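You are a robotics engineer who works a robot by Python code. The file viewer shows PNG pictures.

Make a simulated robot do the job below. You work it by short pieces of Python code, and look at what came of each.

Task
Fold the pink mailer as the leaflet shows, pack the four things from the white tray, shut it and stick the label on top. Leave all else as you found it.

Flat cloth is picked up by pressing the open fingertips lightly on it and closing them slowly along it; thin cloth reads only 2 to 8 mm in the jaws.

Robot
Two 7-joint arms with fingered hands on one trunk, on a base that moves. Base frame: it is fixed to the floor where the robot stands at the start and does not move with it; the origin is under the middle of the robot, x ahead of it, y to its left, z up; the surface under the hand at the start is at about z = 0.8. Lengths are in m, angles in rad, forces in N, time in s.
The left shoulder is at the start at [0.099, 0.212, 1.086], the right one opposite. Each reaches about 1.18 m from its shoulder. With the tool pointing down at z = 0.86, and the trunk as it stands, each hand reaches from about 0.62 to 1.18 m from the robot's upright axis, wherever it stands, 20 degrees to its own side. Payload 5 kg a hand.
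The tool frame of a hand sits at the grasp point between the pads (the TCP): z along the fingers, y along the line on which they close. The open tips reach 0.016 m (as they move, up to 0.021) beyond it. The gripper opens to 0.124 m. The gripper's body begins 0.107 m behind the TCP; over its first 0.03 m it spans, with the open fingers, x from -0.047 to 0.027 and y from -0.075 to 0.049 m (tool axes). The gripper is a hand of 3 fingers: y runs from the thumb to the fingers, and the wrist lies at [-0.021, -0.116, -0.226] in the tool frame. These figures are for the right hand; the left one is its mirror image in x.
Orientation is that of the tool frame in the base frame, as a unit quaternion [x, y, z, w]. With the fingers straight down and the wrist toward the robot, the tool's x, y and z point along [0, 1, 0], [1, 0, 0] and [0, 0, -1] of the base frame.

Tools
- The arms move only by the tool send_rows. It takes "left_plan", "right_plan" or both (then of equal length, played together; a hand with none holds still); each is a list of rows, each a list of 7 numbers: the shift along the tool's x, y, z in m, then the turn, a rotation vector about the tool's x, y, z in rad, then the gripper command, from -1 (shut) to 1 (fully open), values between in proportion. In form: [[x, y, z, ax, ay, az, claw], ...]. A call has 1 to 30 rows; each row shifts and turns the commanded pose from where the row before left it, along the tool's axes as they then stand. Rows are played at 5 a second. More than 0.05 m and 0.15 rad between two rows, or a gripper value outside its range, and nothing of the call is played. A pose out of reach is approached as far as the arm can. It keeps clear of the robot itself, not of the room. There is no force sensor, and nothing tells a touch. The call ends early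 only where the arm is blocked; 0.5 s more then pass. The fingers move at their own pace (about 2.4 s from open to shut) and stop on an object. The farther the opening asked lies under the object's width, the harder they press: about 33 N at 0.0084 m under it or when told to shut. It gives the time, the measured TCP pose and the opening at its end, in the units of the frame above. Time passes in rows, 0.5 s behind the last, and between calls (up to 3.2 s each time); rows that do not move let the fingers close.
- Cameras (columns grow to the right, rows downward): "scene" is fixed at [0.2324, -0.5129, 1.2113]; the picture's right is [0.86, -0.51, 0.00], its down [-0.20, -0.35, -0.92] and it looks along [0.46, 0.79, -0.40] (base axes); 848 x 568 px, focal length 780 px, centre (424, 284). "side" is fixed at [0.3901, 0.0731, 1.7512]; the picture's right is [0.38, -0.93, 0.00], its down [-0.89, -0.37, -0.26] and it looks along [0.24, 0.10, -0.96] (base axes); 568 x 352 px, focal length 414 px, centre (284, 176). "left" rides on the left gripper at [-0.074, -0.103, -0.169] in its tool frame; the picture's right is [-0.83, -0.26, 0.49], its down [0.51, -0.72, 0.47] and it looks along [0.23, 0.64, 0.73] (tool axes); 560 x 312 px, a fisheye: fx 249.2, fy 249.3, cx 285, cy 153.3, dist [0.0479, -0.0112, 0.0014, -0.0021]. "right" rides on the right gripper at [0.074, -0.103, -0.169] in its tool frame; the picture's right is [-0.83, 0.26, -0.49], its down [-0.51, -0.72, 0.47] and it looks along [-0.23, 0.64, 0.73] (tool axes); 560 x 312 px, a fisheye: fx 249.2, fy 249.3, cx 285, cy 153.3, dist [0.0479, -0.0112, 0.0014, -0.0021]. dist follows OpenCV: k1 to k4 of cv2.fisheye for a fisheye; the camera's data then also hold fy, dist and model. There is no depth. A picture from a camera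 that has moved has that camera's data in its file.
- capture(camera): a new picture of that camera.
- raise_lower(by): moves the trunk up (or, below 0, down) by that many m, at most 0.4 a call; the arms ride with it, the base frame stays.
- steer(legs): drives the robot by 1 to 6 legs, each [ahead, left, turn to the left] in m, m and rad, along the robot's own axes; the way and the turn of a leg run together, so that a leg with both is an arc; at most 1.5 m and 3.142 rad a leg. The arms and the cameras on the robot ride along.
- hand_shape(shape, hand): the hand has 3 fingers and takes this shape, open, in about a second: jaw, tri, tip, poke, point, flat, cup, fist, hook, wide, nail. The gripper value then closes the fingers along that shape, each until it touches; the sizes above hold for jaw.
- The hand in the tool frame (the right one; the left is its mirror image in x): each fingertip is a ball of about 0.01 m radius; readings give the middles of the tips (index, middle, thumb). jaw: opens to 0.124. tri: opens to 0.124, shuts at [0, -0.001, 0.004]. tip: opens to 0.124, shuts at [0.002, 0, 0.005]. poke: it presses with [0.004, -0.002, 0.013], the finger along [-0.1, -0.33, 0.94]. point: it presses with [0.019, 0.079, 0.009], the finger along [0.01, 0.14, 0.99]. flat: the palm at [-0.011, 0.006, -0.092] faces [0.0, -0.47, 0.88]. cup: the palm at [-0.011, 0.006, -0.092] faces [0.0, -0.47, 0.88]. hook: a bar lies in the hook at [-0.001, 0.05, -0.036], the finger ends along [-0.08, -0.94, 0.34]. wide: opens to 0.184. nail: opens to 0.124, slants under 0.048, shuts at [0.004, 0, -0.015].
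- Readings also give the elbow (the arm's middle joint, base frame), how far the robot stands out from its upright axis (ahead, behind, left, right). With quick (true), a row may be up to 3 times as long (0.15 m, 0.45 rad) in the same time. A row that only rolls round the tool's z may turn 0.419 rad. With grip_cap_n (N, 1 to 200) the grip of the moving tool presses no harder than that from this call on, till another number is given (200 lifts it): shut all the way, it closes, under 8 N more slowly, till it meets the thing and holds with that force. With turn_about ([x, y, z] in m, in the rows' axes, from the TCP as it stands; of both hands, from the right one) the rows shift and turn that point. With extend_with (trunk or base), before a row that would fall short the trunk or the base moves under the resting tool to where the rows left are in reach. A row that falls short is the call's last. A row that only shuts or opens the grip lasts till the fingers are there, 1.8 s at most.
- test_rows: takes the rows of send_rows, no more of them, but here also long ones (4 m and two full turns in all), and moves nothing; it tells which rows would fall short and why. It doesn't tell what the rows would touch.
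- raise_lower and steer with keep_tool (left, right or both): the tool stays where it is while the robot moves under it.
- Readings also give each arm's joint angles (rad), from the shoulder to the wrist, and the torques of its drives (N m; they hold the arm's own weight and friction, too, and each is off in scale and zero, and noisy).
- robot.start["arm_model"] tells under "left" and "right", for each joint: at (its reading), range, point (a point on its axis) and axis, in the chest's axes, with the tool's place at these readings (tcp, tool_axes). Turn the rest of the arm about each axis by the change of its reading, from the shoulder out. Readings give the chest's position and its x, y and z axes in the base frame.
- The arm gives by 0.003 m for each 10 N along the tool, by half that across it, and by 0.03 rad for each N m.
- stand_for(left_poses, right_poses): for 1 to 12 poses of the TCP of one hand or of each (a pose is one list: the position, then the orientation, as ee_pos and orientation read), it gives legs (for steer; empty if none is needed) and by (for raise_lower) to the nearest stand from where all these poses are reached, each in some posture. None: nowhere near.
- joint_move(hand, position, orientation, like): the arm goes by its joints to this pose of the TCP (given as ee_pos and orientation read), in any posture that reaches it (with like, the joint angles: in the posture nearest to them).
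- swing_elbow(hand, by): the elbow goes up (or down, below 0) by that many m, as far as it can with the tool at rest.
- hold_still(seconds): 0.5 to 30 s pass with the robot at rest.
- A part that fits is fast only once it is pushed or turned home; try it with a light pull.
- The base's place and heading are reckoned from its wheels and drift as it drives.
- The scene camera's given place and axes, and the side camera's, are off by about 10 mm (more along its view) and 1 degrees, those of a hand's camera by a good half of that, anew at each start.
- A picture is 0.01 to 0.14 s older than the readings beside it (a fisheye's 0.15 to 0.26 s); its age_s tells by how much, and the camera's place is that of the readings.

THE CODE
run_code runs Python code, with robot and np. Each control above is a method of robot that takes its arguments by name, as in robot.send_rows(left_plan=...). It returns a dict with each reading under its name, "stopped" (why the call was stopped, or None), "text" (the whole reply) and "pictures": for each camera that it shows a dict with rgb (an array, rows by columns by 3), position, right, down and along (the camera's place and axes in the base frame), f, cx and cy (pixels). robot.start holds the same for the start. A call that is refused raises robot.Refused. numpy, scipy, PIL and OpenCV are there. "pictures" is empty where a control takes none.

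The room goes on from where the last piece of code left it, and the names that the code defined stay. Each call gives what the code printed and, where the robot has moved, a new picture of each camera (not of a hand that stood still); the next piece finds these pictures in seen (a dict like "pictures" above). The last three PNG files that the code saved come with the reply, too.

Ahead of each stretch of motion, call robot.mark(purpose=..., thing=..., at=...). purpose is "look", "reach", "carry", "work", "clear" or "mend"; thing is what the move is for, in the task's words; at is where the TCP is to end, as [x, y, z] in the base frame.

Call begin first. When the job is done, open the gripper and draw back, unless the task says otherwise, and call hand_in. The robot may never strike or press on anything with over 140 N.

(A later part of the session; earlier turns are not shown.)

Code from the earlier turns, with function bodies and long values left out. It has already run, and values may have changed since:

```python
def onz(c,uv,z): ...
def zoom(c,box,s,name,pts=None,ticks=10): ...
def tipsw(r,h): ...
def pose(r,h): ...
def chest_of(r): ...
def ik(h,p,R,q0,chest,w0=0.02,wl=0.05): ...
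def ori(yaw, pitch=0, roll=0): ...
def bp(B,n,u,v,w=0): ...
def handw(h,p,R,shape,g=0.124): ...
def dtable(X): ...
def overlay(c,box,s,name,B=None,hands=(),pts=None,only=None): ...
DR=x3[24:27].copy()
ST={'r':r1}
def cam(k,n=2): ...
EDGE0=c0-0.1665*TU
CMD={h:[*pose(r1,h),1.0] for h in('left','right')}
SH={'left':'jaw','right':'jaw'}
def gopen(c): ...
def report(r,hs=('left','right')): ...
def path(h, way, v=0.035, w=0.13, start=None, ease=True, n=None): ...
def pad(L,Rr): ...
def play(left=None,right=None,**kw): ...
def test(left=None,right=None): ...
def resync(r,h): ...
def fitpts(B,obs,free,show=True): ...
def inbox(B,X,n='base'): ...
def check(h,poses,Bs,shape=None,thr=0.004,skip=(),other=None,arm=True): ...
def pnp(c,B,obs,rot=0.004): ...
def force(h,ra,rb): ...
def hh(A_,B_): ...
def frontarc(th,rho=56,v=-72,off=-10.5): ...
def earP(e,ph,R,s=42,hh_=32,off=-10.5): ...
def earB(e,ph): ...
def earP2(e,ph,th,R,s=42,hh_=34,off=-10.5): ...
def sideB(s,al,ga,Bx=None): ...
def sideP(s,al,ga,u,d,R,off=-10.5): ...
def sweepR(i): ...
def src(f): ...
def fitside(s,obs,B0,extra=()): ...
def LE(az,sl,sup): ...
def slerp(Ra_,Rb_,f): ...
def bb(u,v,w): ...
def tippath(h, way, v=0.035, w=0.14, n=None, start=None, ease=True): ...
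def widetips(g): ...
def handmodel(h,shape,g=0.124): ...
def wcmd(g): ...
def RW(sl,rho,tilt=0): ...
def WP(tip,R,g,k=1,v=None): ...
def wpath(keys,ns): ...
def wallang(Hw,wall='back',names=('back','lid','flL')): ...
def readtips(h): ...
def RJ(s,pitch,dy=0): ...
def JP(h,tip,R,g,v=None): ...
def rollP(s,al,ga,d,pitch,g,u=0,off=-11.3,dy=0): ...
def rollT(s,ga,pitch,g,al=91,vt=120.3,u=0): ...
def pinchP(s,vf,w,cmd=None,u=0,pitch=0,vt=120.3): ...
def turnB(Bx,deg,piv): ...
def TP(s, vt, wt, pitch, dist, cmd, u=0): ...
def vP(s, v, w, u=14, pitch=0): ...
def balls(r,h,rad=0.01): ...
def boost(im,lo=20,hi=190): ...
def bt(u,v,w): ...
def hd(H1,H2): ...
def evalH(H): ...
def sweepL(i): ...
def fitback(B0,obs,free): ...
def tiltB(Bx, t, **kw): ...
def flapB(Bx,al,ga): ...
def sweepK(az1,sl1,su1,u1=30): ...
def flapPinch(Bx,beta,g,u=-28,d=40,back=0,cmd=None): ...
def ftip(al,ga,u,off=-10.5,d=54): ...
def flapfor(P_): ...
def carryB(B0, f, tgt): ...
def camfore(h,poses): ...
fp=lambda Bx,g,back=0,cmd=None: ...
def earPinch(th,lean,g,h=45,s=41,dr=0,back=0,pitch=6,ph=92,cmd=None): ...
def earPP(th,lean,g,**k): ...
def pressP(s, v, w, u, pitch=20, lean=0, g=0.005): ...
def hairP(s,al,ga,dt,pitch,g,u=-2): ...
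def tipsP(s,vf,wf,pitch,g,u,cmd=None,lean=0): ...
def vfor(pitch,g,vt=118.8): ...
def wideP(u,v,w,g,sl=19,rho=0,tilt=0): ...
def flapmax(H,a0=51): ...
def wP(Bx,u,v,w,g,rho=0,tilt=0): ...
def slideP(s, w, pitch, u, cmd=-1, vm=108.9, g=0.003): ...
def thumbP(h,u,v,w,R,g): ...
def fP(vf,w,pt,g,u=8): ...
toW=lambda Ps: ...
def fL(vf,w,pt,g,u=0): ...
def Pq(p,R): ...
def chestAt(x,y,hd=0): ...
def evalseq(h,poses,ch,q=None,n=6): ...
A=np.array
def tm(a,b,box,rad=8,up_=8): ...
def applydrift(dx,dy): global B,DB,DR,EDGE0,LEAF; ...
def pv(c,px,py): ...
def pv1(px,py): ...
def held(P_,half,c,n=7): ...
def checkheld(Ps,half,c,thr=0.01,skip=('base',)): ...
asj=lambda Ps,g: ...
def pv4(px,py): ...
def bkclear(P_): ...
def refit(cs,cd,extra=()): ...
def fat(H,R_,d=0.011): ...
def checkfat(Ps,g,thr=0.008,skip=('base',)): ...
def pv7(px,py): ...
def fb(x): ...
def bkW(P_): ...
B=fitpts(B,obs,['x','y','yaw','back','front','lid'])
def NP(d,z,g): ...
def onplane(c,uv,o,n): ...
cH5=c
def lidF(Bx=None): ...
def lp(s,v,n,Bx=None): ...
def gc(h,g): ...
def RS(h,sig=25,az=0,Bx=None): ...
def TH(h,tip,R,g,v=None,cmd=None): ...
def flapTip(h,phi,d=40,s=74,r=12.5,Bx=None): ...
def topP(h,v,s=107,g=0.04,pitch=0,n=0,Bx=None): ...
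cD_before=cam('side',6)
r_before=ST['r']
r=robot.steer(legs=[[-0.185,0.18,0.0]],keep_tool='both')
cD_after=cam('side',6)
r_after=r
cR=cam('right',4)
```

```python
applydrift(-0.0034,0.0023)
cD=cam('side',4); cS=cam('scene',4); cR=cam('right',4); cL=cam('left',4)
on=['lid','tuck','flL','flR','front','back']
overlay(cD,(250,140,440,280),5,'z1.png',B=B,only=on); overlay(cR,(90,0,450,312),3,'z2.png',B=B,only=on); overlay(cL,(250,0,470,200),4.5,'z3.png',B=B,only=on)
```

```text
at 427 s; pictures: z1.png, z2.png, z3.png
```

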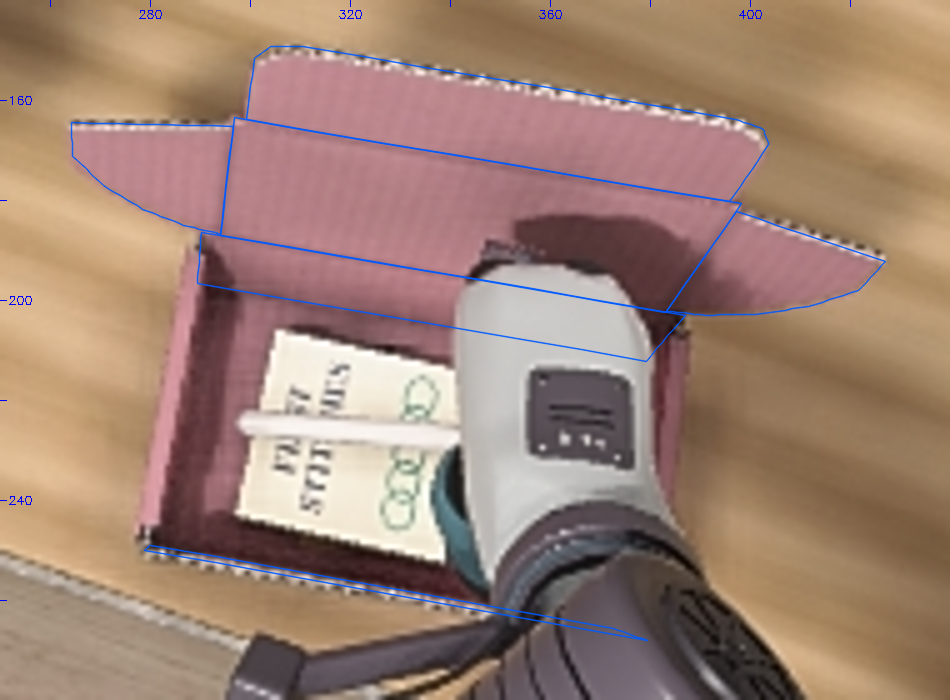

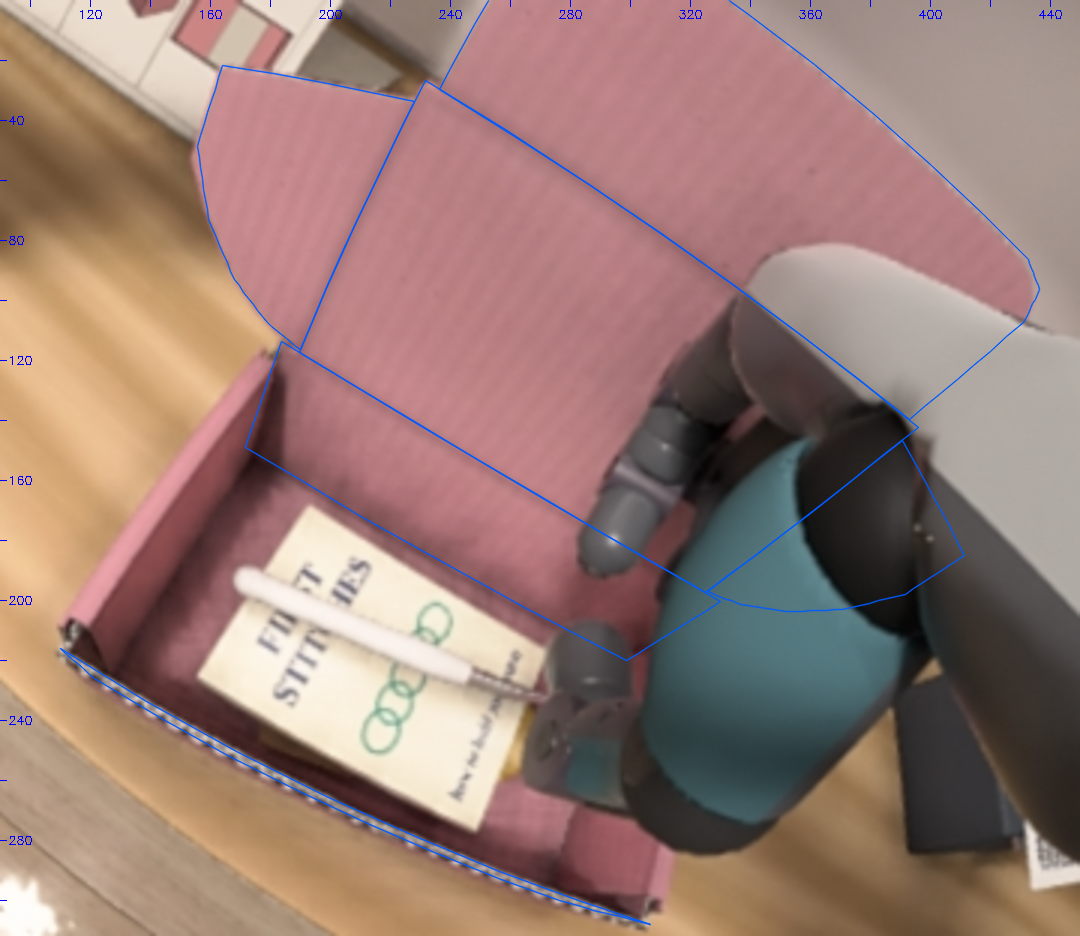

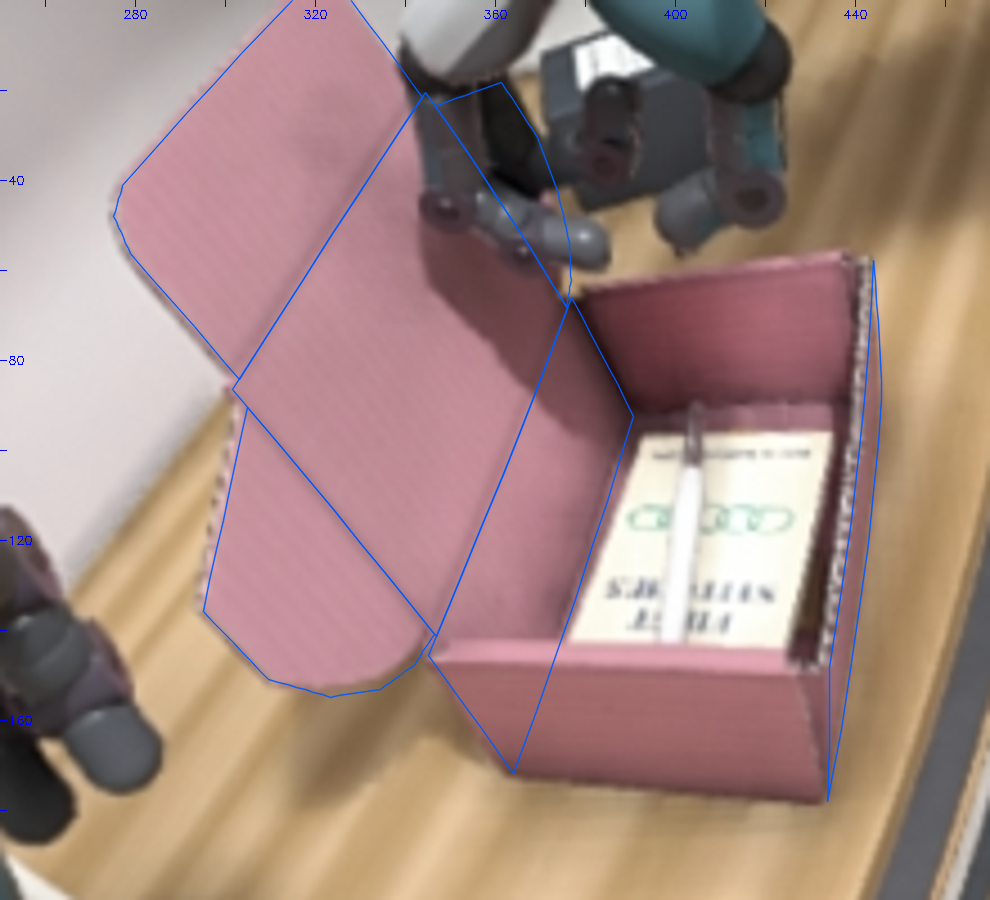

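```python
def HW(h,P_,shape=None): 
    return handw(h,P_[0],P_[1],shape or ('wide' if SH[h]=='wide' else 'jaw'),gopen(P_[2]))
def check2(L,Rr,Bs,thr=0.008,skipL=(),skipR=()):
    L=L or [tuple(CMD['left'])]; Rr=Rr or [tuple(CMD['right'])]
    L,Rr=pad(L,Rr)
    if isinstance(Bs,list): Bs=Bs+[Bs[-1]]*(len(L)-len(Bs))
    check('left',L,Bs,shape='wide' if SH['left']=='wide' else 'jaw',thr=thr,skip=skipL,other=[HW('right',P_) for P_ in Rr])
    check('right',Rr,Bs,shape='wide' if SH['right']=='wide' else 'jaw',thr=thr,skip=skipR,other=[HW('left',P_) for P_ in L])
    print('camfore',min(camfore('left',L)),min(camfore('right',Rr)))
RR=RS('right',25,0); RLs=RS('left',25,0)
pre=TH('right',lp(74,-192,-24),RR,0.124)
R0=CMD['right'][1]; g0=CMD['right'][2]
wayR=[(bb(-8,-110,150),slerp(R0,RR,0.3),g0),(bb(15,-195,155),slerp(R0,RR,0.65),g0),(bb(90,-215,150),slerp(R0,RR,0.95),g0),(pre[0],RR,g0)]
PR=path('right',wayR,v=0.04,w=0.14)
RT=ori(B['yaw'],5); gL=wcmd(0.05)
def tp(v,s,R=RT,g=gL,n=0): return (lp(s,v,n)-R[:,2]*0.005,R,g)
wayL=[tp(150,150,slerp(CMD['left'][1],RT,0.8),n=5),tp(70,140),tp(10,122),tp(-10,107)+(0.015,)]
PL=path('left',wayL,v=0.035,w=0.12)
print(len(PL),len(PR)); check2(PL,PR,B,thr=0.012); test(left=PL,right=PR)
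```

```text
13 12
left 13 {}
   q range [ 1.47  0.39 -0.94  1.61  0.58 -1.83  0.04] [ 1.93  0.8  -0.24  1.9   1.17 -1.54  1.02]
right 13 {}
   q range [ 1.81  0.44 -1.32  0.78  1.07 -1.38  0.3 ] [ 2.14  0.83 -0.86  1.79  1.94 -1.04  1.01]
camfore 109 112
every row is in reach
left fingertips at the last pose, as now bent (base frame): [[0.661, 0.031, 0.984], [0.657, 0.054, 0.984], [0.58, 0.023, 0.979]]
right fingertips at the last pose, as now bent (base frame): [[0.769, -0.136, 0.942], [0.757, -0.186, 0.947], [0.733, -0.146, 0.946]]
at 427 s; pictures: scene, side
```

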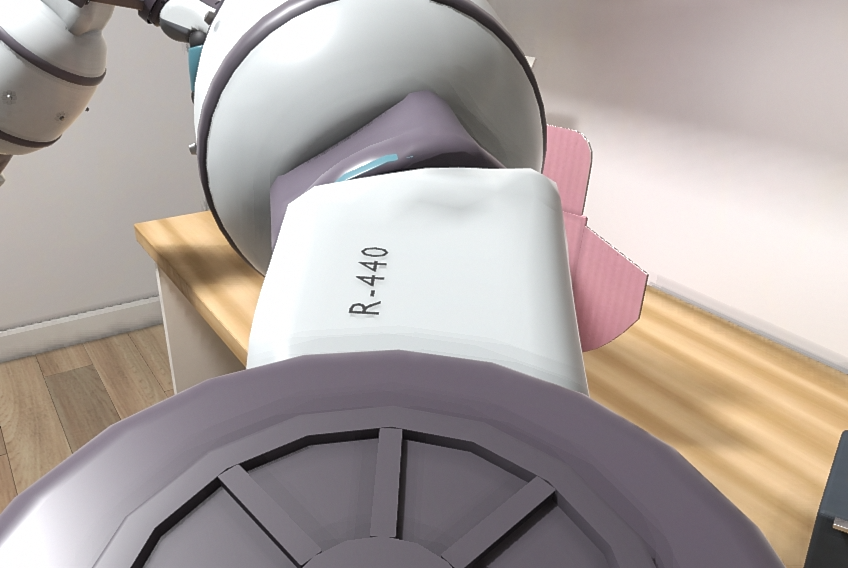

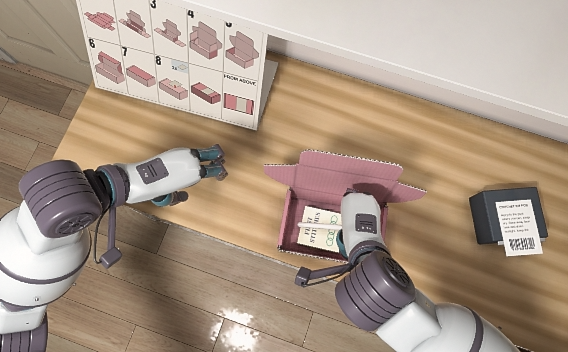

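```python
def armtrace(h,Ps,q=None,step=3):
    q=np.array(ST['r'][h+'_joint angles']) if q is None else q; ch=chest_of(ST['r']); C=A(cS['position']); out=[]
    for i,P_ in enumerate(Ps):
        q,ep,er,pts=ik(h,P_[0],P_[1],q,ch,w0=0.05,wl=0.02)
        L=np.r_[np.linspace(pts[1],pts[3],20),np.linspace(pts[3],pts[5],20)]
        if i%step==0 or i==len(Ps)-1: print(i,'elbow',np.round(pts[3],3),'wrist',np.round(pts[5],3),'dcam',round(float(np.linalg.norm(L-C,axis=1).min()),3),np.round(q,2))
    return q
armtrace('right',PR)
# lower-elbow postures at the present pose
q=np.array(ST['r']['right_joint angles']); ch=chest_of(ST['r'])
for k in range(8):
    q0=q+A([-0.06,-0.03,0.12,0,0.1,0,-0.1]); q,ep,er,pts=ik('right',CMD['right'][0],CMD['right'][1],q0,ch,w0=0.05,wl=0.0)
    print(np.round(pts[3],3),np.round(q,2))
```

```text
0 elbow [ 0.241 -0.462  1.07 ] wrist [ 0.433 -0.075  1.164] dcam 0.139 [ 2.14  0.59 -1.32  1.79  1.07 -1.38  1.01]
3 elbow [ 0.181 -0.54   1.032] wrist [ 0.482 -0.239  1.154] dcam 0.147 [ 2.    0.78 -1.15  1.7   1.37 -1.15  0.86]
6 elbow [ 0.164 -0.548  0.988] wrist [ 0.548 -0.36   1.105] dcam 0.186 [ 1.86  0.8  -0.99  1.45  1.72 -1.05  0.62]
9 elbow [ 0.218 -0.468  0.961] wrist [ 0.644 -0.38   1.044] dcam 0.238 [ 1.83  0.59 -0.88  1.04  1.92 -1.07  0.42]
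11 elbow [ 0.253 -0.407  0.974] wrist [ 0.691 -0.36   1.027] dcam 0.246 [ 1.89  0.44 -0.87  0.78  1.94 -1.11  0.3 ]
[ 0.253 -0.438  1.056] [ 2.1   0.53 -1.29  1.79  0.99 -1.47  1.  ]
[ 0.254 -0.432  1.036] [ 2.05  0.51 -1.22  1.79  0.95 -1.51  0.97]
[ 0.254 -0.425  1.017] [ 2.    0.49 -1.16  1.79  0.92 -1.55  0.94]
[ 0.254 -0.417  0.998] [ 1.96  0.47 -1.1   1.79  0.88 -1.59  0.91]
[ 0.254 -0.409  0.979] [ 1.91  0.45 -1.04  1.79  0.85 -1.63  0.88]
[ 0.253 -0.399  0.961] [ 1.87  0.43 -0.98  1.79  0.81 -1.67  0.84]
[ 0.252 -0.388  0.944] [ 1.83  0.4  -0.92  1.79  0.77 -1.7   0.81]
[ 0.25  -0.376  0.928] [ 1.79  0.37 -0.87  1.79  0.73 -1.73  0.77]
at 427 s; pictures: none, as the robot has not moved
```

```python
robot.mark(purpose='reach',thing='lid and right lid flap of the pink mailer',at=[float(v) for v in PR[-1][0]])
r=play(left=PL,right=PR,grip_cap_n=200)
if not r['stopped']:
    r=robot.hand_shape(shape='jaw',hand='right'); SH['right']='jaw'; CMD['right'][2]=1.0; report(r); print(r['right_elbow'])
cD=cam('side',2); cS=cam('scene',2); cR=cam('right',2); cL=cam('left',2)
print(inbox(B,tipsw(r,'left'),'lid')-[134.7,0,0],inbox(B,tipsw(r,'right'),'lid')-[134.7,0,0])
overlay(cR,(0,0,560,312),2,'z2.png',B=B,only=on); overlay(cL,(0,0,560,312),2,'z3.png',B=B,only=on)
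```

```text
left p [0.6199 0.0315 0.9846] err mm [-1.5  0.1 -1.1] deg [-0.1  0.  -0.1] w 0.0515 q [ 1.8   0.28 -0.73  1.62  0.4  -1.87  0.86] tq [42.42, -0.63, 16.68, 7.95, -0.76, 1.21, -0.03]
right p [ 0.7477 -0.1291  0.9357] err mm [-0.4  0.8  1.2] deg [ 0.3  0.2 -0. ] w 0.0165 q [ 1.89  0.44 -0.87  0.79  1.95 -1.1   0.31] tq [73.72, 5.04, 12.43, 11.62, 0.94, 0.79, -0.15]
t 429.8 stopped None chest [-0.1901, -0.0125, 1.1001]
left p [0.6199 0.0318 0.9846] err mm [-1.5  0.4 -1.1] deg [-0.2 -0.1 -0.1] w 0.0515 q [ 1.8   0.28 -0.73  1.62  0.4  -1.86  0.86] tq [43.08, -1.14, 16.55, 7.66, -0.78, 1.1, 0.0]
right p [ 0.7477 -0.1288  0.9356] err mm [-0.4  1.1  1.1] deg [0.1 0.1 0.1] w 0.112 q [ 1.89  0.44 -0.87  0.79  1.94 -1.1   0.31] tq [74.53, 4.96, 13.56, 11.39, 0.98, 0.78, -0.1]
t 430.7 stopped None chest [-0.19, -0.0124, 1.1001]
[0.2541, -0.4097, 0.9774]
[[114.2898 -17.6121 -33.2555]
 [113.8119   5.4875 -32.8948]
 [ 99.5767  -9.9873  37.7631]] [[  81.7719 -185.3573 -166.2672]
 [  58.814  -195.0212 -158.2446]
 [  75.5297 -189.6861  -26.0635]]
at 435 s; pictures: scene, right, left, side, z2.png, z3.png
```

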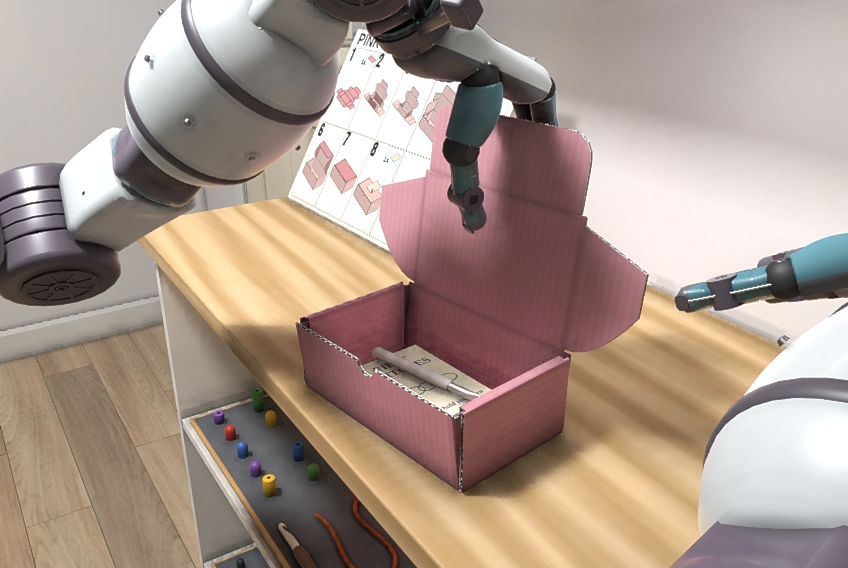

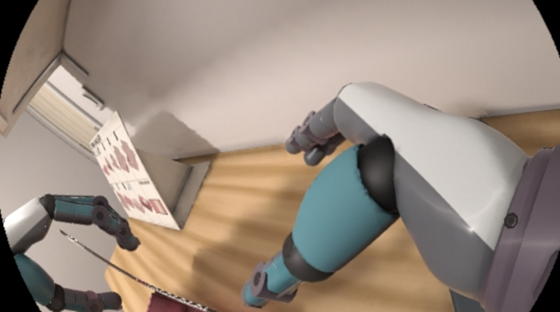

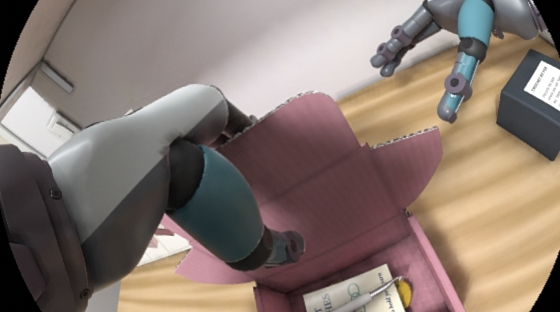

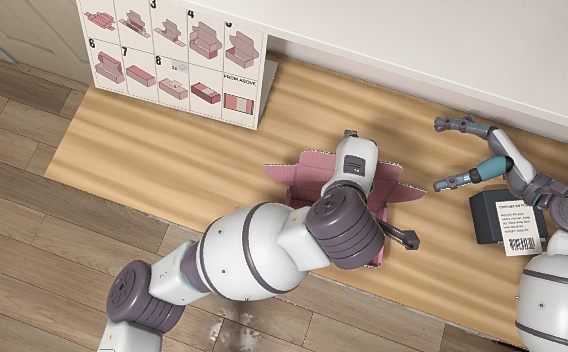

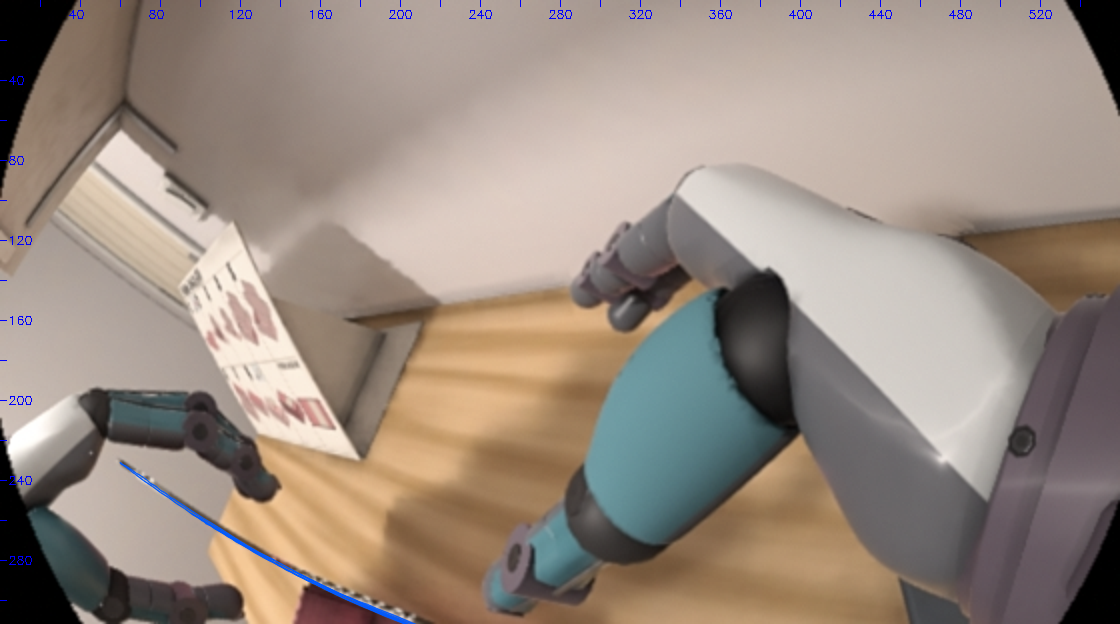

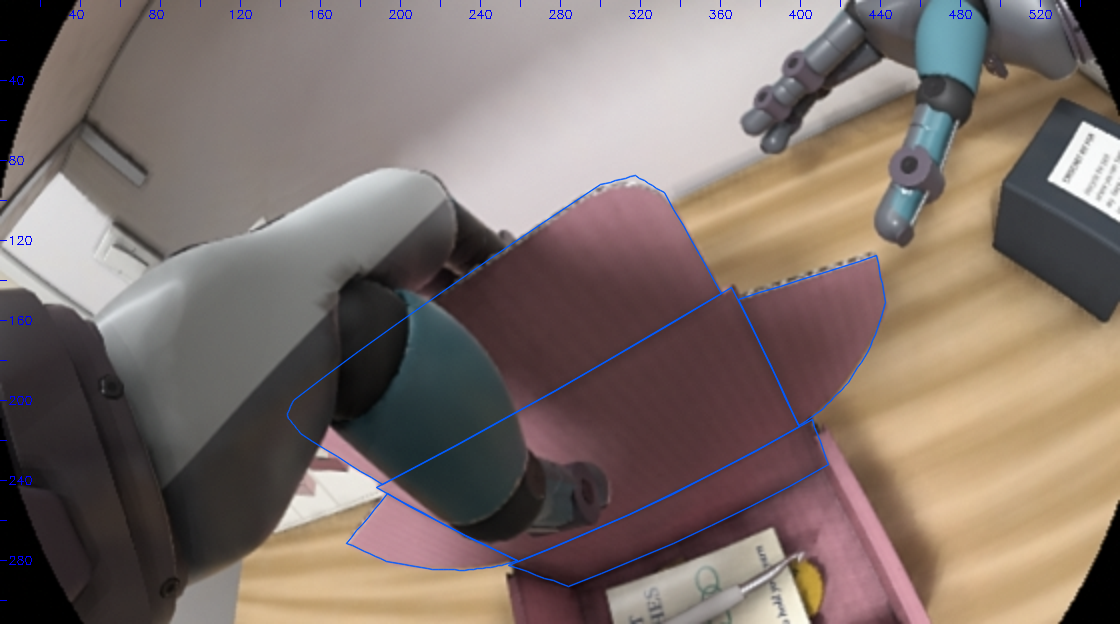

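```python
Bv=dict(B,lid=B['lid']+5.5)
RT=ori(B['yaw'],-3)
pT=lp(107,-10,0,Bv)-RT[:,2]*0.005
PL=path('left',[(pT,RT,-1.0)],n=4,ease=False); PL=[(p,R,wcmd(g)) for (p,R,_),g in zip(PL,(0.04,0.03,0.02,0.01))]+[(pT,RT,-1.0)]*2
def sweep(h,Bx,phis,g0,d=42,s=74,sig=25,rate=0.0092):
    R=RS(h,sig,0,Bx); out=[]; g=g0; Bs=[]
    for ph in phis:
        f=np.radians(ph); nt=d*np.sin(f)-12.5*np.cos(f); nf=np.interp(ph,[105,135],[-20,-13])
        gw=0.040 if ph<75 else max(0.040 if ph<100 else 0,(nt-nf-21)/1000)
        g=max(gw,g-rate); out.append(TH(h,flapTip(h,ph,d,s,Bx=Bx),R,g)); Bs.append(dict(Bx,**{'fl'+h[0].upper():max(ph,0)}))
    return out,Bs,g
RR=RS('right',25,0,Bv)
gs=[0.115,0.106,0.097,0.088,0.079,0.070]
tips=[lp(74,v,n,Bv) for v,n in((-189,-31),(-180,-30),(-168,-29),(-156,-28),(-146,-25),(-140,-20))]
PR0=[TH('right',t,slerp(CMD['right'][1],RR,(i+1)/6),g) for i,(t,g) in enumerate(zip(tips,gs))]
phis=[0,14,30,46,62,78,94,110,125,138,150,160,168,174]
PR1,Bs,g=sweep('right',Bv,phis,0.070)
print([round(gopen(P_[2]),4) for P_ in PR1])
check2(PL,PR0,Bv,thr=0.004)
check2([PL[-1]],PR1,Bs,thr=0.004); test(left=PL+[PL[-1]]*len(PR1),right=PR0+PR1)
```

```text
[0.0608, 0.0516, 0.0424, 0.04, 0.04, 0.04, 0.0418, 0.0416, 0.0359, 0.0294, 0.0238, 0.0181, 0.013, 0.0088]
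left 6 {'index/lid': (-2.0, 4), 'middle/lid': (-1.0, 4), 'index/tuck': (2.4, 4), 'middle/tuck': (3.2, 4), 'thumb/lid': (-1.0, 4), 'thumb/tuck': (2.3, 4)}
   q range [ 1.82  0.29 -0.87  1.54  0.44 -1.9   0.87] [ 1.93  0.34 -0.74  1.6   0.66 -1.87  0.97]
right 6 {}
   q range [ 1.79  0.46 -0.87  0.82  1.88 -1.09  0.31] [ 1.88  0.54 -0.86  1.11  1.94 -0.95  0.43]
camfore 112 112
left 14 {'index/lid': (-2.0, 0), 'index/tuck': (2.4, 0), 'middle/lid': (-1.0, 0), 'middle/tuck': (3.2, 0), 'thumb/lid': (-1.0, 0), 'thumb/tuck': (2.3, 0)}
   q range [ 1.85  0.27 -1.1   1.54  0.52 -1.93  0.86] [ 2.07  0.43 -0.73  1.54  0.86 -1.75  1.09]
right 14 {'thumb/flR': (0.3, 0), 'index/lid': (0.5, 9), 'middle/lid': (1.4, 9)}
   q range [ 1.71  0.57 -0.92  1.17  1.74 -0.93  0.45] [ 1.78  0.68 -0.87  1.49  1.89 -0.8   0.72]
camfore 112 112
every row is in reach
left fingertips at the last pose, as now bent (base frame): [[0.646, 0.028, 0.98], [0.642, 0.051, 0.98], [0.574, 0.022, 0.986]]
right fingertips at the last pose, as now bent (base frame): [[0.687, 0.001, 0.952], [0.688, -0.008, 0.93], [0.547, -0.034, 0.954]]
at 437 s; pictures: scene, side
```

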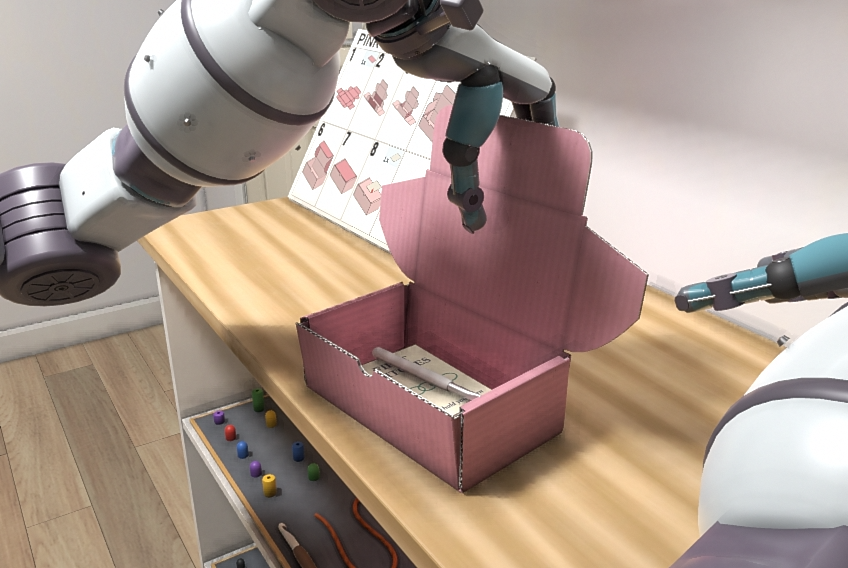

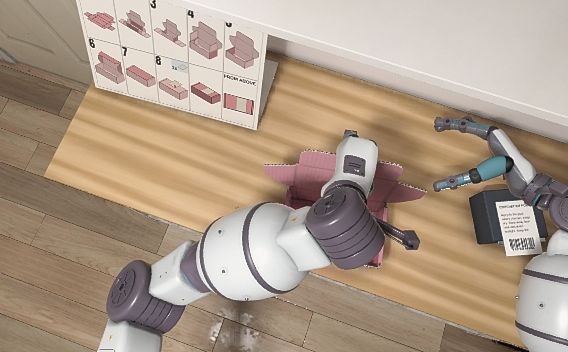

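```python
robot.mark(purpose='reach',thing='lid and right lid flap of the pink mailer',at=[float(v) for v in PR0[-1][0]])
ra=ST['r']
r=play(left=PL,right=PR0)
cD=cam('side',2); cS=cam('scene',2); cR=cam('right',2); cL=cam('left',2)
print(inbox(Bv,tipsw(r,'left'),'lid')-[134.7,0,0],inbox(Bv,tipsw(r,'right'),'lid')-[134.7,0,0])
overlay(cS,(280,60,720,500),2.2,'z1.png',B=Bv,only=on); overlay(cL,(160,0,560,312),2.5,'z3.png',B=Bv,only=on)
```

```text
left p [0.6099 0.0292 0.9877] err mm [-2.2 -0.3  1. ] deg [-0.2 -0.2 -0.1] w 0.0002 q [ 1.83  0.25 -0.69  1.55  0.48 -1.95  0.84] tq [43.61, -1.49, 15.04, 7.68, -0.54, 0.72, -0.08]
right p [ 0.7019 -0.0885  0.9463] err mm [ 0.3  0.2 -0.9] deg [-0.1  0.  -0.3] w 0.0716 q [ 1.8   0.55 -0.89  1.13  1.9  -0.93  0.44] tq [68.86, 5.23, 16.98, 9.84, 0.9, 0.97, -0.12]
t 439.4 stopped None chest [-0.1899, -0.0124, 1.0994]
[[105.9267 -17.4803  -6.9981]
 [108.5506   5.1281  -7.4279]
 [108.6014 -10.03    15.1005]] [[  80.4401 -136.1517 -111.1316]
 [  58.5693 -146.0485 -112.462 ]
 [  73.9738 -140.8126  -20.2003]]
at 439 s; pictures: scene, right, left, side, z1.png, z3.png
```

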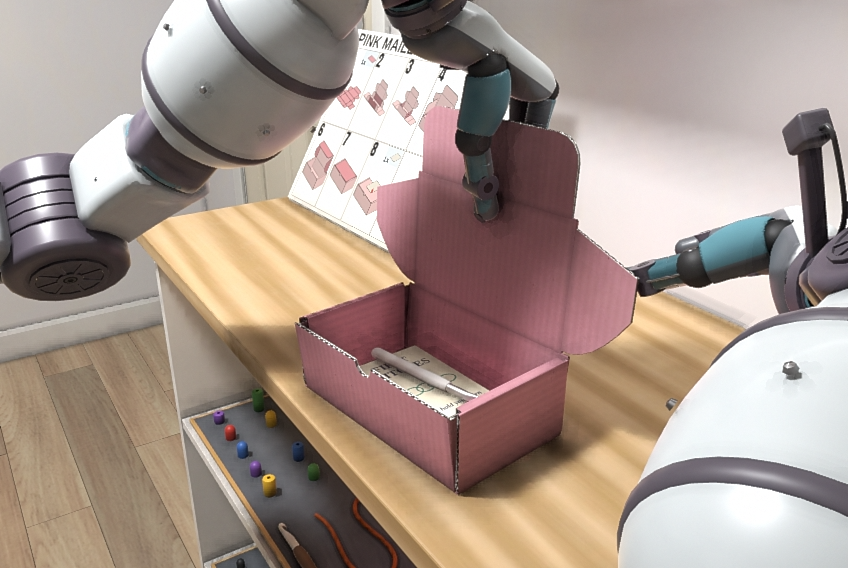

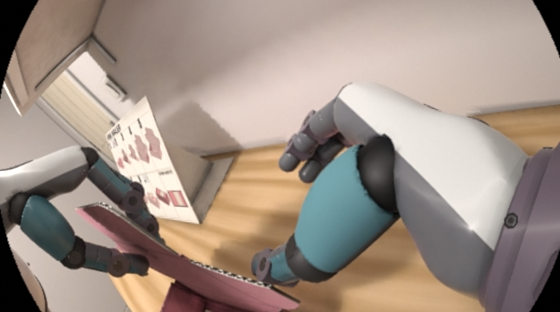

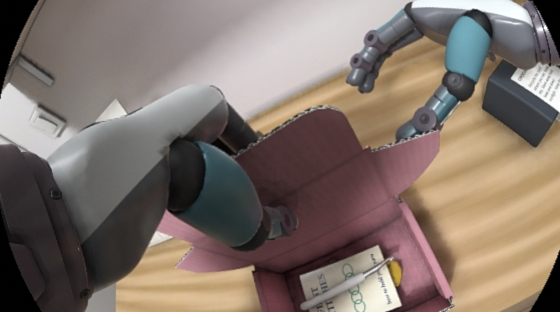

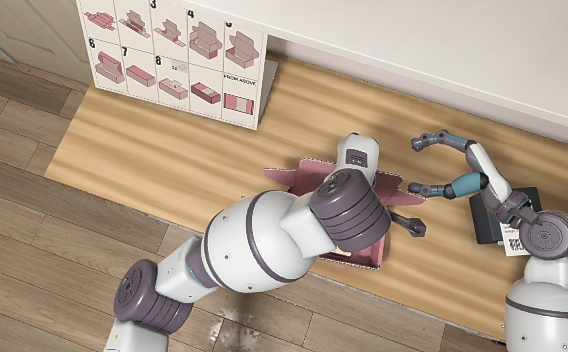

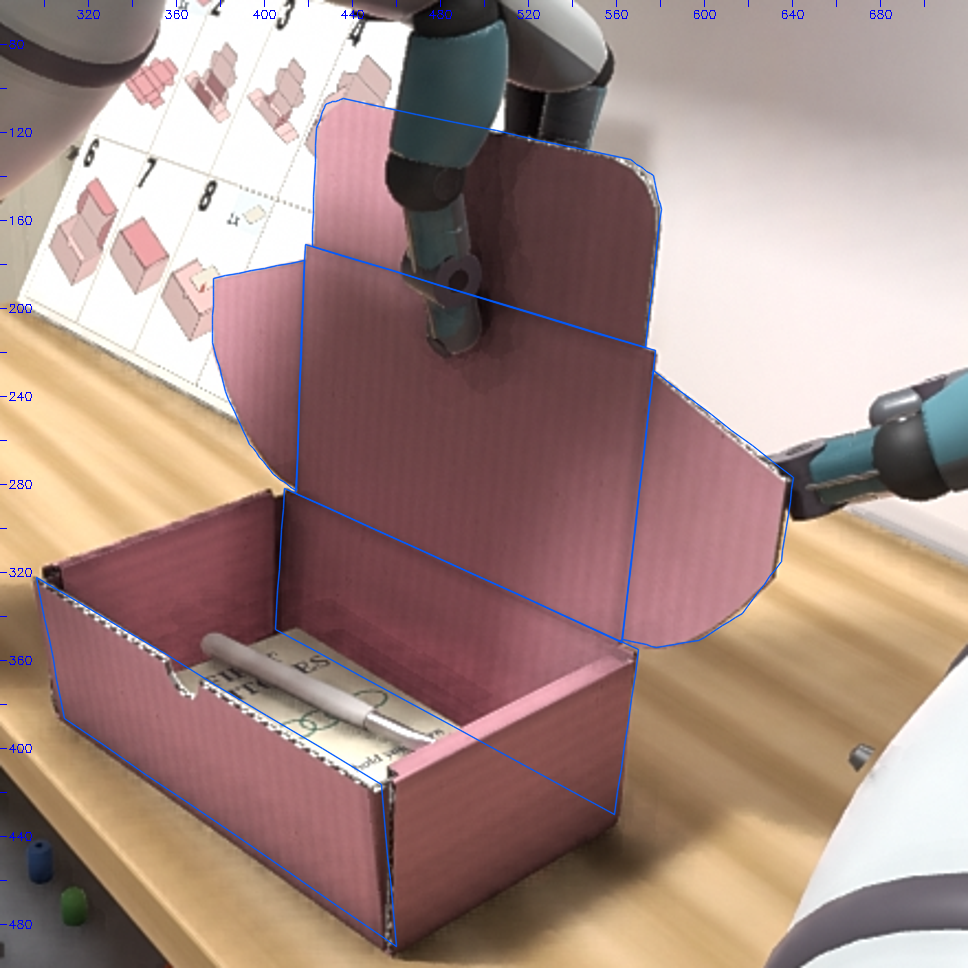

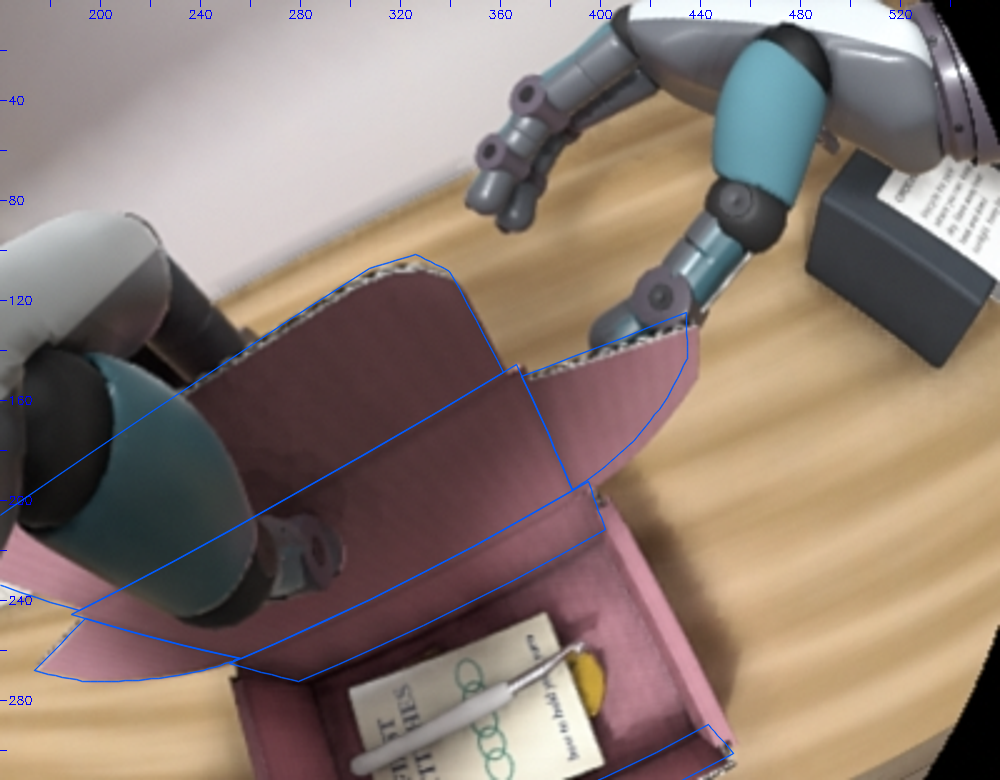

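```python
Bv=dict(Bv,x=Bv['x']-0.002,y=Bv['y']-0.0008,lid=Bv['lid']+0.4)
PR1,Bs,g=sweep('right',Bv,phis,0.070)
robot.mark(purpose='work',thing='right lid flap of the pink mailer',at=[float(v) for v in PR1[-1][0]])
ra=ST['r']
r=play(right=PR1,grip_cap_n=12)
cD=cam('side',2); cS=cam('scene',2); cR=cam('right',2); cL=cam('left',2)
print(inbox(Bv,tipsw(r,'left'),'lid')-[134.7,0,0],inbox(Bv,tipsw(r,'right'),'lid')-[134.7,0,0])
overlay(cL,(160,0,560,312),2.5,'z3.png',B=Bs[-1],only=on)
```

```text
right p [ 0.6153 -0.0217  0.9513] err mm [-0.8 -0.2  0.5] deg [ 0.2 -0.   0. ] w 0.0175 q [ 1.75  0.65 -0.97  1.48  1.78 -0.76  0.71] tq [63.92, 4.67, 19.35, 9.75, 0.72, 1.11, -0.14]
t 442.8 stopped None chest [-0.1884, -0.0143, 1.0993]
[[109.4259 -21.1931  -1.0769]
 [106.286    4.6916 -13.9023]
 [108.8404  -6.1036   8.8897]] [[ 82.7979 -54.4529  -9.8402]
 [ 61.3922 -63.892  -14.4852]
 [ 77.4643 -59.4499   9.2462]]
at 443 s; pictures: scene, right, side, z3.png
```

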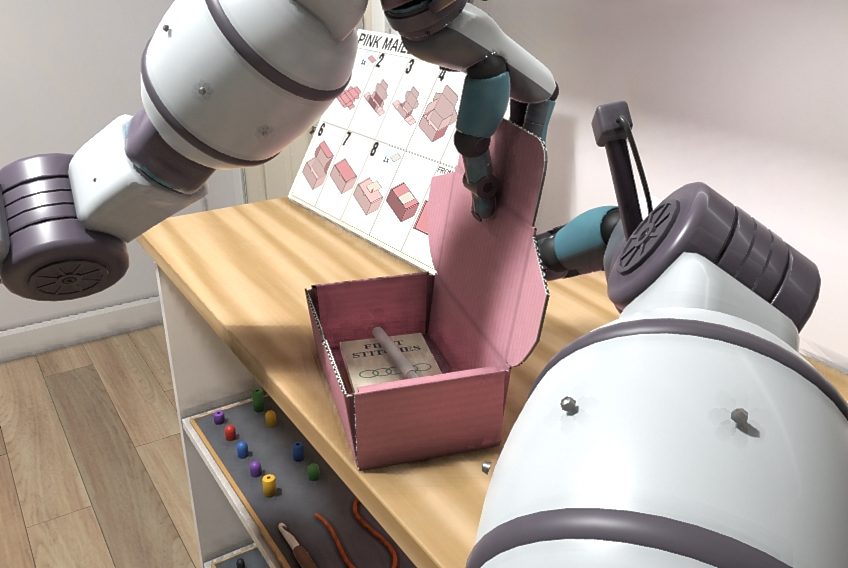

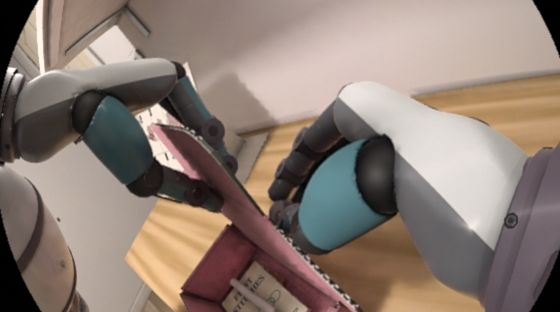

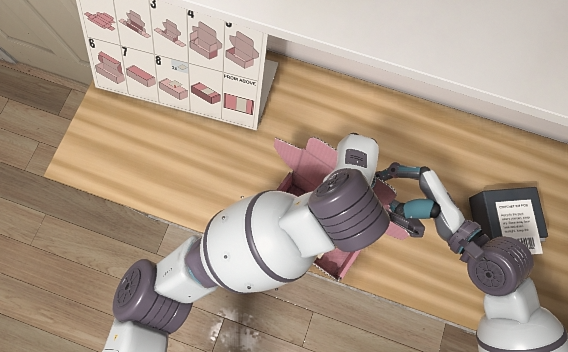

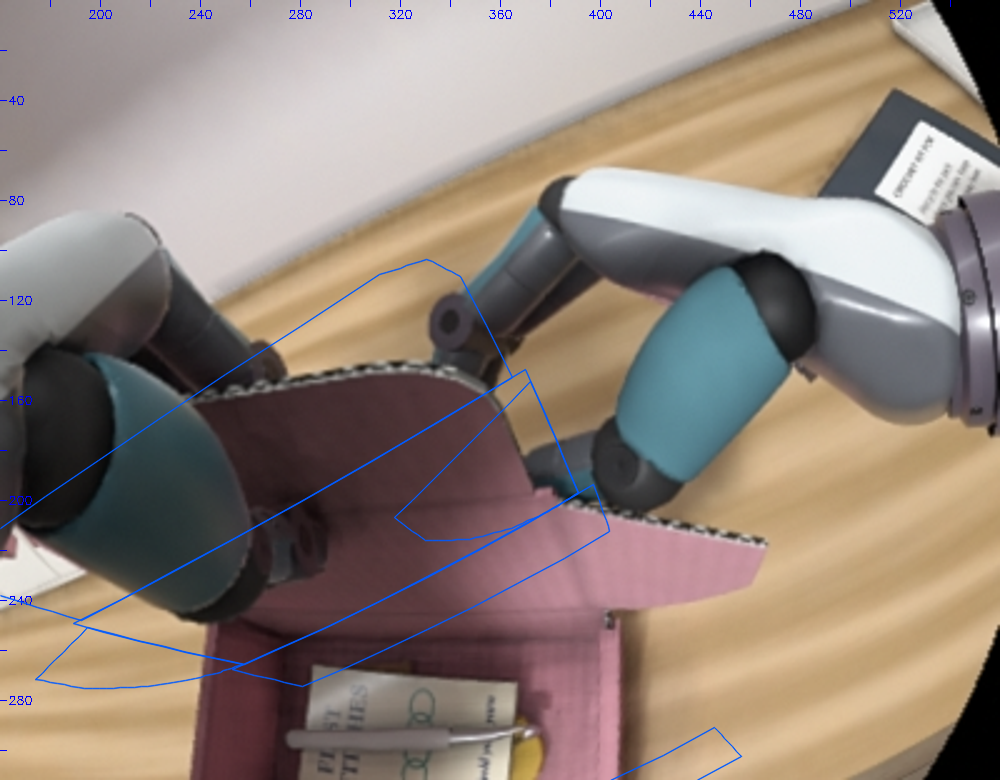

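```python
cS=cam('scene',4); cD=cam('side',4); cL=cam('left',4); cR=cam('right',4)
zoom(cS,(280,100,600,490),2.7,'z1.png',ticks=20); zoom(cD,(260,120,440,300),5.5,'z2.png'); print(ST['r']['text'])
```

```text
time: 442.8
left_ee_pos: [0.6111, 0.0286, 0.9868]
left_orientation: [0.634, 0.773, -0.019, -0.015]
left_grip_width: 0.0002
left_shape: wide
left_fingertips: [[-0.0109, -0.0006, 0.0027], [0.0151, 0.012, 0.0058], [0.0041, -0.0107, 0.0033]]
left_joint angles: [1.826, 0.251, -0.688, 1.55, 0.483, -1.941, 0.831]
left_joint torques: [44.56, -2.35, 16.15, 8.28, -0.64, 1.72, 0.31]
left_elbow: [0.2732, 0.2927, 0.9415]
right_ee_pos: [0.6153, -0.0217, 0.9513]
right_orientation: [0.54, 0.646, 0.325, -0.43]
right_grip_width: 0.0175
right_shape: jaw
right_fingertips: [[0.0083, 0.0126, 0.0027], [-0.0151, 0.0172, 0.0031], [0.0014, -0.0065, 0.0004]]
right_joint angles: [1.747, 0.649, -0.972, 1.482, 1.78, -0.757, 0.707]
right_joint torques: [63.92, 4.67, 19.35, 9.75, 0.72, 1.11, -0.14]
right_elbow: [0.1931, -0.4954, 0.9305]
right joints allow a turn about the tool's z of: [2.443, -1.92]
trunk travel left (down, up): [-0.276, 0.288]
robot x, y, heading: [-0.2698, -0.0132, -0.0]
stands out: [0.965, 0.297, 0.399, 0.574]
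chest position: [-0.1884, -0.0143, 1.0993]
chest axes: [[0.8082, -0.0057, -0.5889], [0.007, 1.0, 0.0], [0.5889, -0.0041, 0.8082]]
at 443 s; pictures: z1.png, z2.png
```

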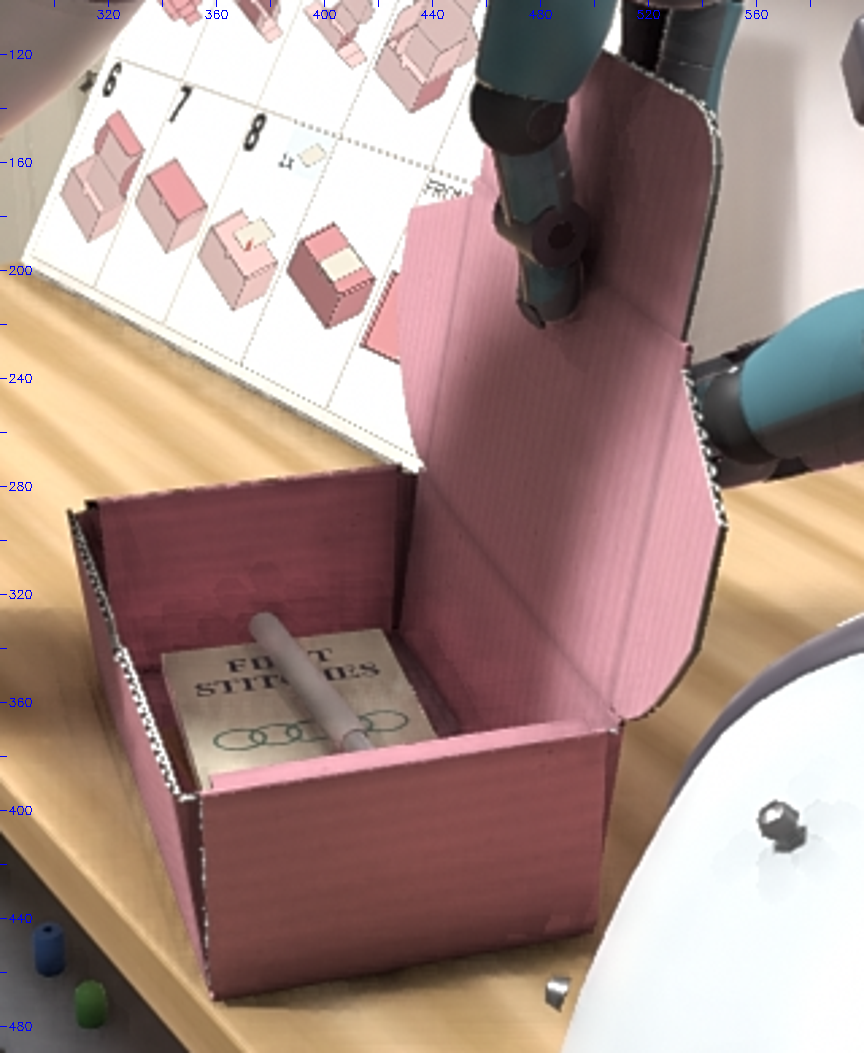

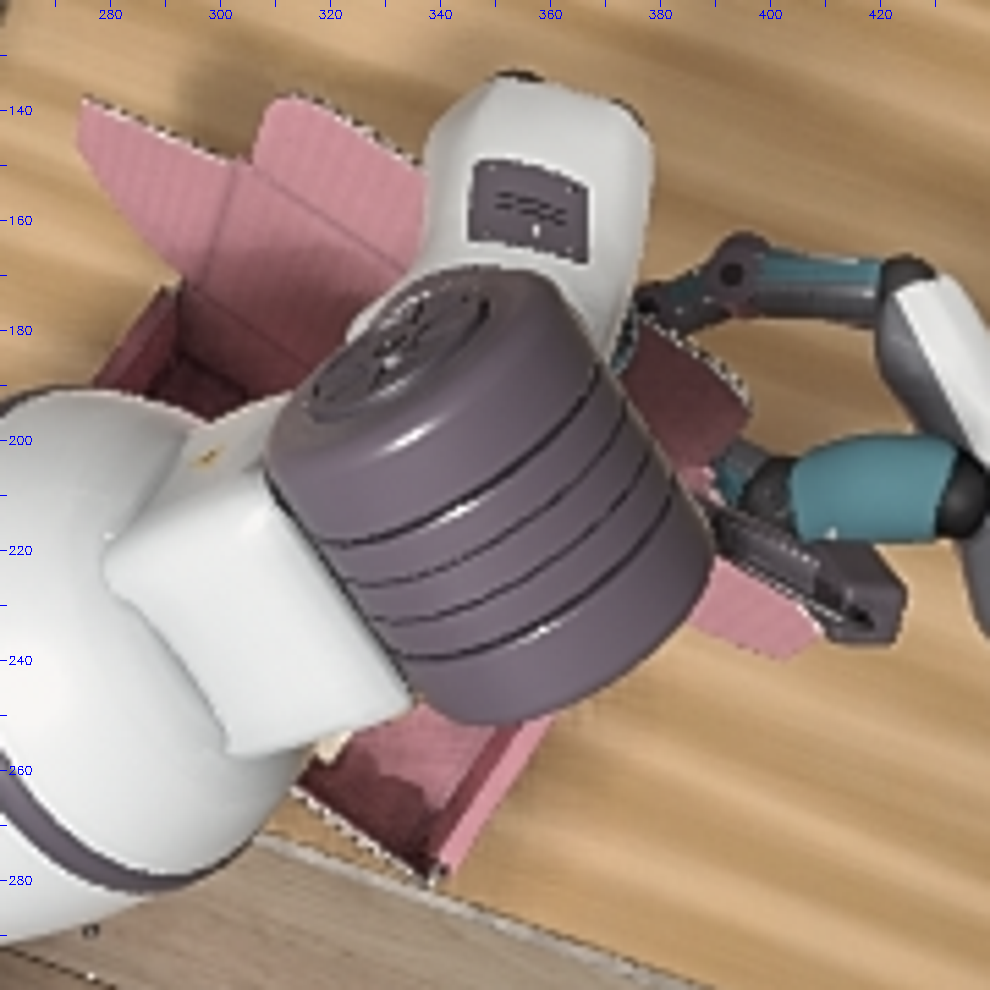

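```python
obs=[(cS,'base',(-61.3,-108.5),(359,470)),(cS,'base',(61.3,-108.5),(501,445.5)),(cS,'front',(-134.5,-105),(346,395)),(cS,'front',(-134.5,105),(306,289.5)),(cS,'back',(134.7,105),(436,274)),(cS,'back',(134.7,-105),(510,369)),(cS,'flR',(224,-160.5),(548,294)),(cS,'lid',(253.5,-96.7),(535,228)),(cS,'flL',(224,160.5),(432,178)),(cD,'flL',(224,160.5),(275,138)),(cD,'flR',(224,-160.5),(409.5,234.5)),(cD,'lid',(253.5,96.7),(303.5,149)),(cD,'front',(-134.5,-105),(336.5,281))]
Bf=fitpts(dict(Bv,yaw=-15,flR=15),obs,['x','y','yaw','front','back','lid','flR','flL'])
Bf2=fitpts(Bf,obs,['x','y','z','rx','ry','yaw','front','back','lid','flR','flL'])
r=ST['r']
print(inbox(Bf,tipsw(r,'left'),'lid')-[134.7,0,0],inbox(Bf,tipsw(r,'right'),'lid')-[134.7,0,0])
print([np.round(bp(Bf,'base',u,v),3) for u,v in((-61,-108),(-61,108),(61,-108),(61,108))],EDGE0); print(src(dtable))
overlay(cS,(280,100,600,490),2.7,'z1.png',B=Bf,only=on+['outR','base']); overlay(cR,(100,60,420,312),3.2,'z2.png',B=Bf,only=on)
print(force('left',ra,r),force('right',ra,r))
```

```text
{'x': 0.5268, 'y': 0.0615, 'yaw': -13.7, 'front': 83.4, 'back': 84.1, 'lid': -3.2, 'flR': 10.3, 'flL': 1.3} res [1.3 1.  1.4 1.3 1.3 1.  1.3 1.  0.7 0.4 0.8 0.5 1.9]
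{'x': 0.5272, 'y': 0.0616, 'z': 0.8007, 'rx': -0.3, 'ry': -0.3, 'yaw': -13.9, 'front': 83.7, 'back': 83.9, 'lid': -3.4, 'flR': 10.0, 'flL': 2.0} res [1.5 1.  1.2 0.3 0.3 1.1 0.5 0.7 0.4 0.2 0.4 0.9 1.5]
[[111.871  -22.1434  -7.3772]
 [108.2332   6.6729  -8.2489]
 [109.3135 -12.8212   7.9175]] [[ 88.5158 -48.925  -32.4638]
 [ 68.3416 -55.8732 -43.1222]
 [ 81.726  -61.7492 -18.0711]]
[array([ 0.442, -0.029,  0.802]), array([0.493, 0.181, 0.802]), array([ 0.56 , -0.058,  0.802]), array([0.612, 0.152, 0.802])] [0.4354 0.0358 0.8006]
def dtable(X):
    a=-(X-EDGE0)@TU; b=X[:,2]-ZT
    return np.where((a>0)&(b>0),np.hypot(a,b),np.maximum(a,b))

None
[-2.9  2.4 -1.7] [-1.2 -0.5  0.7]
at 443 s; pictures: z1.png, z2.png
```

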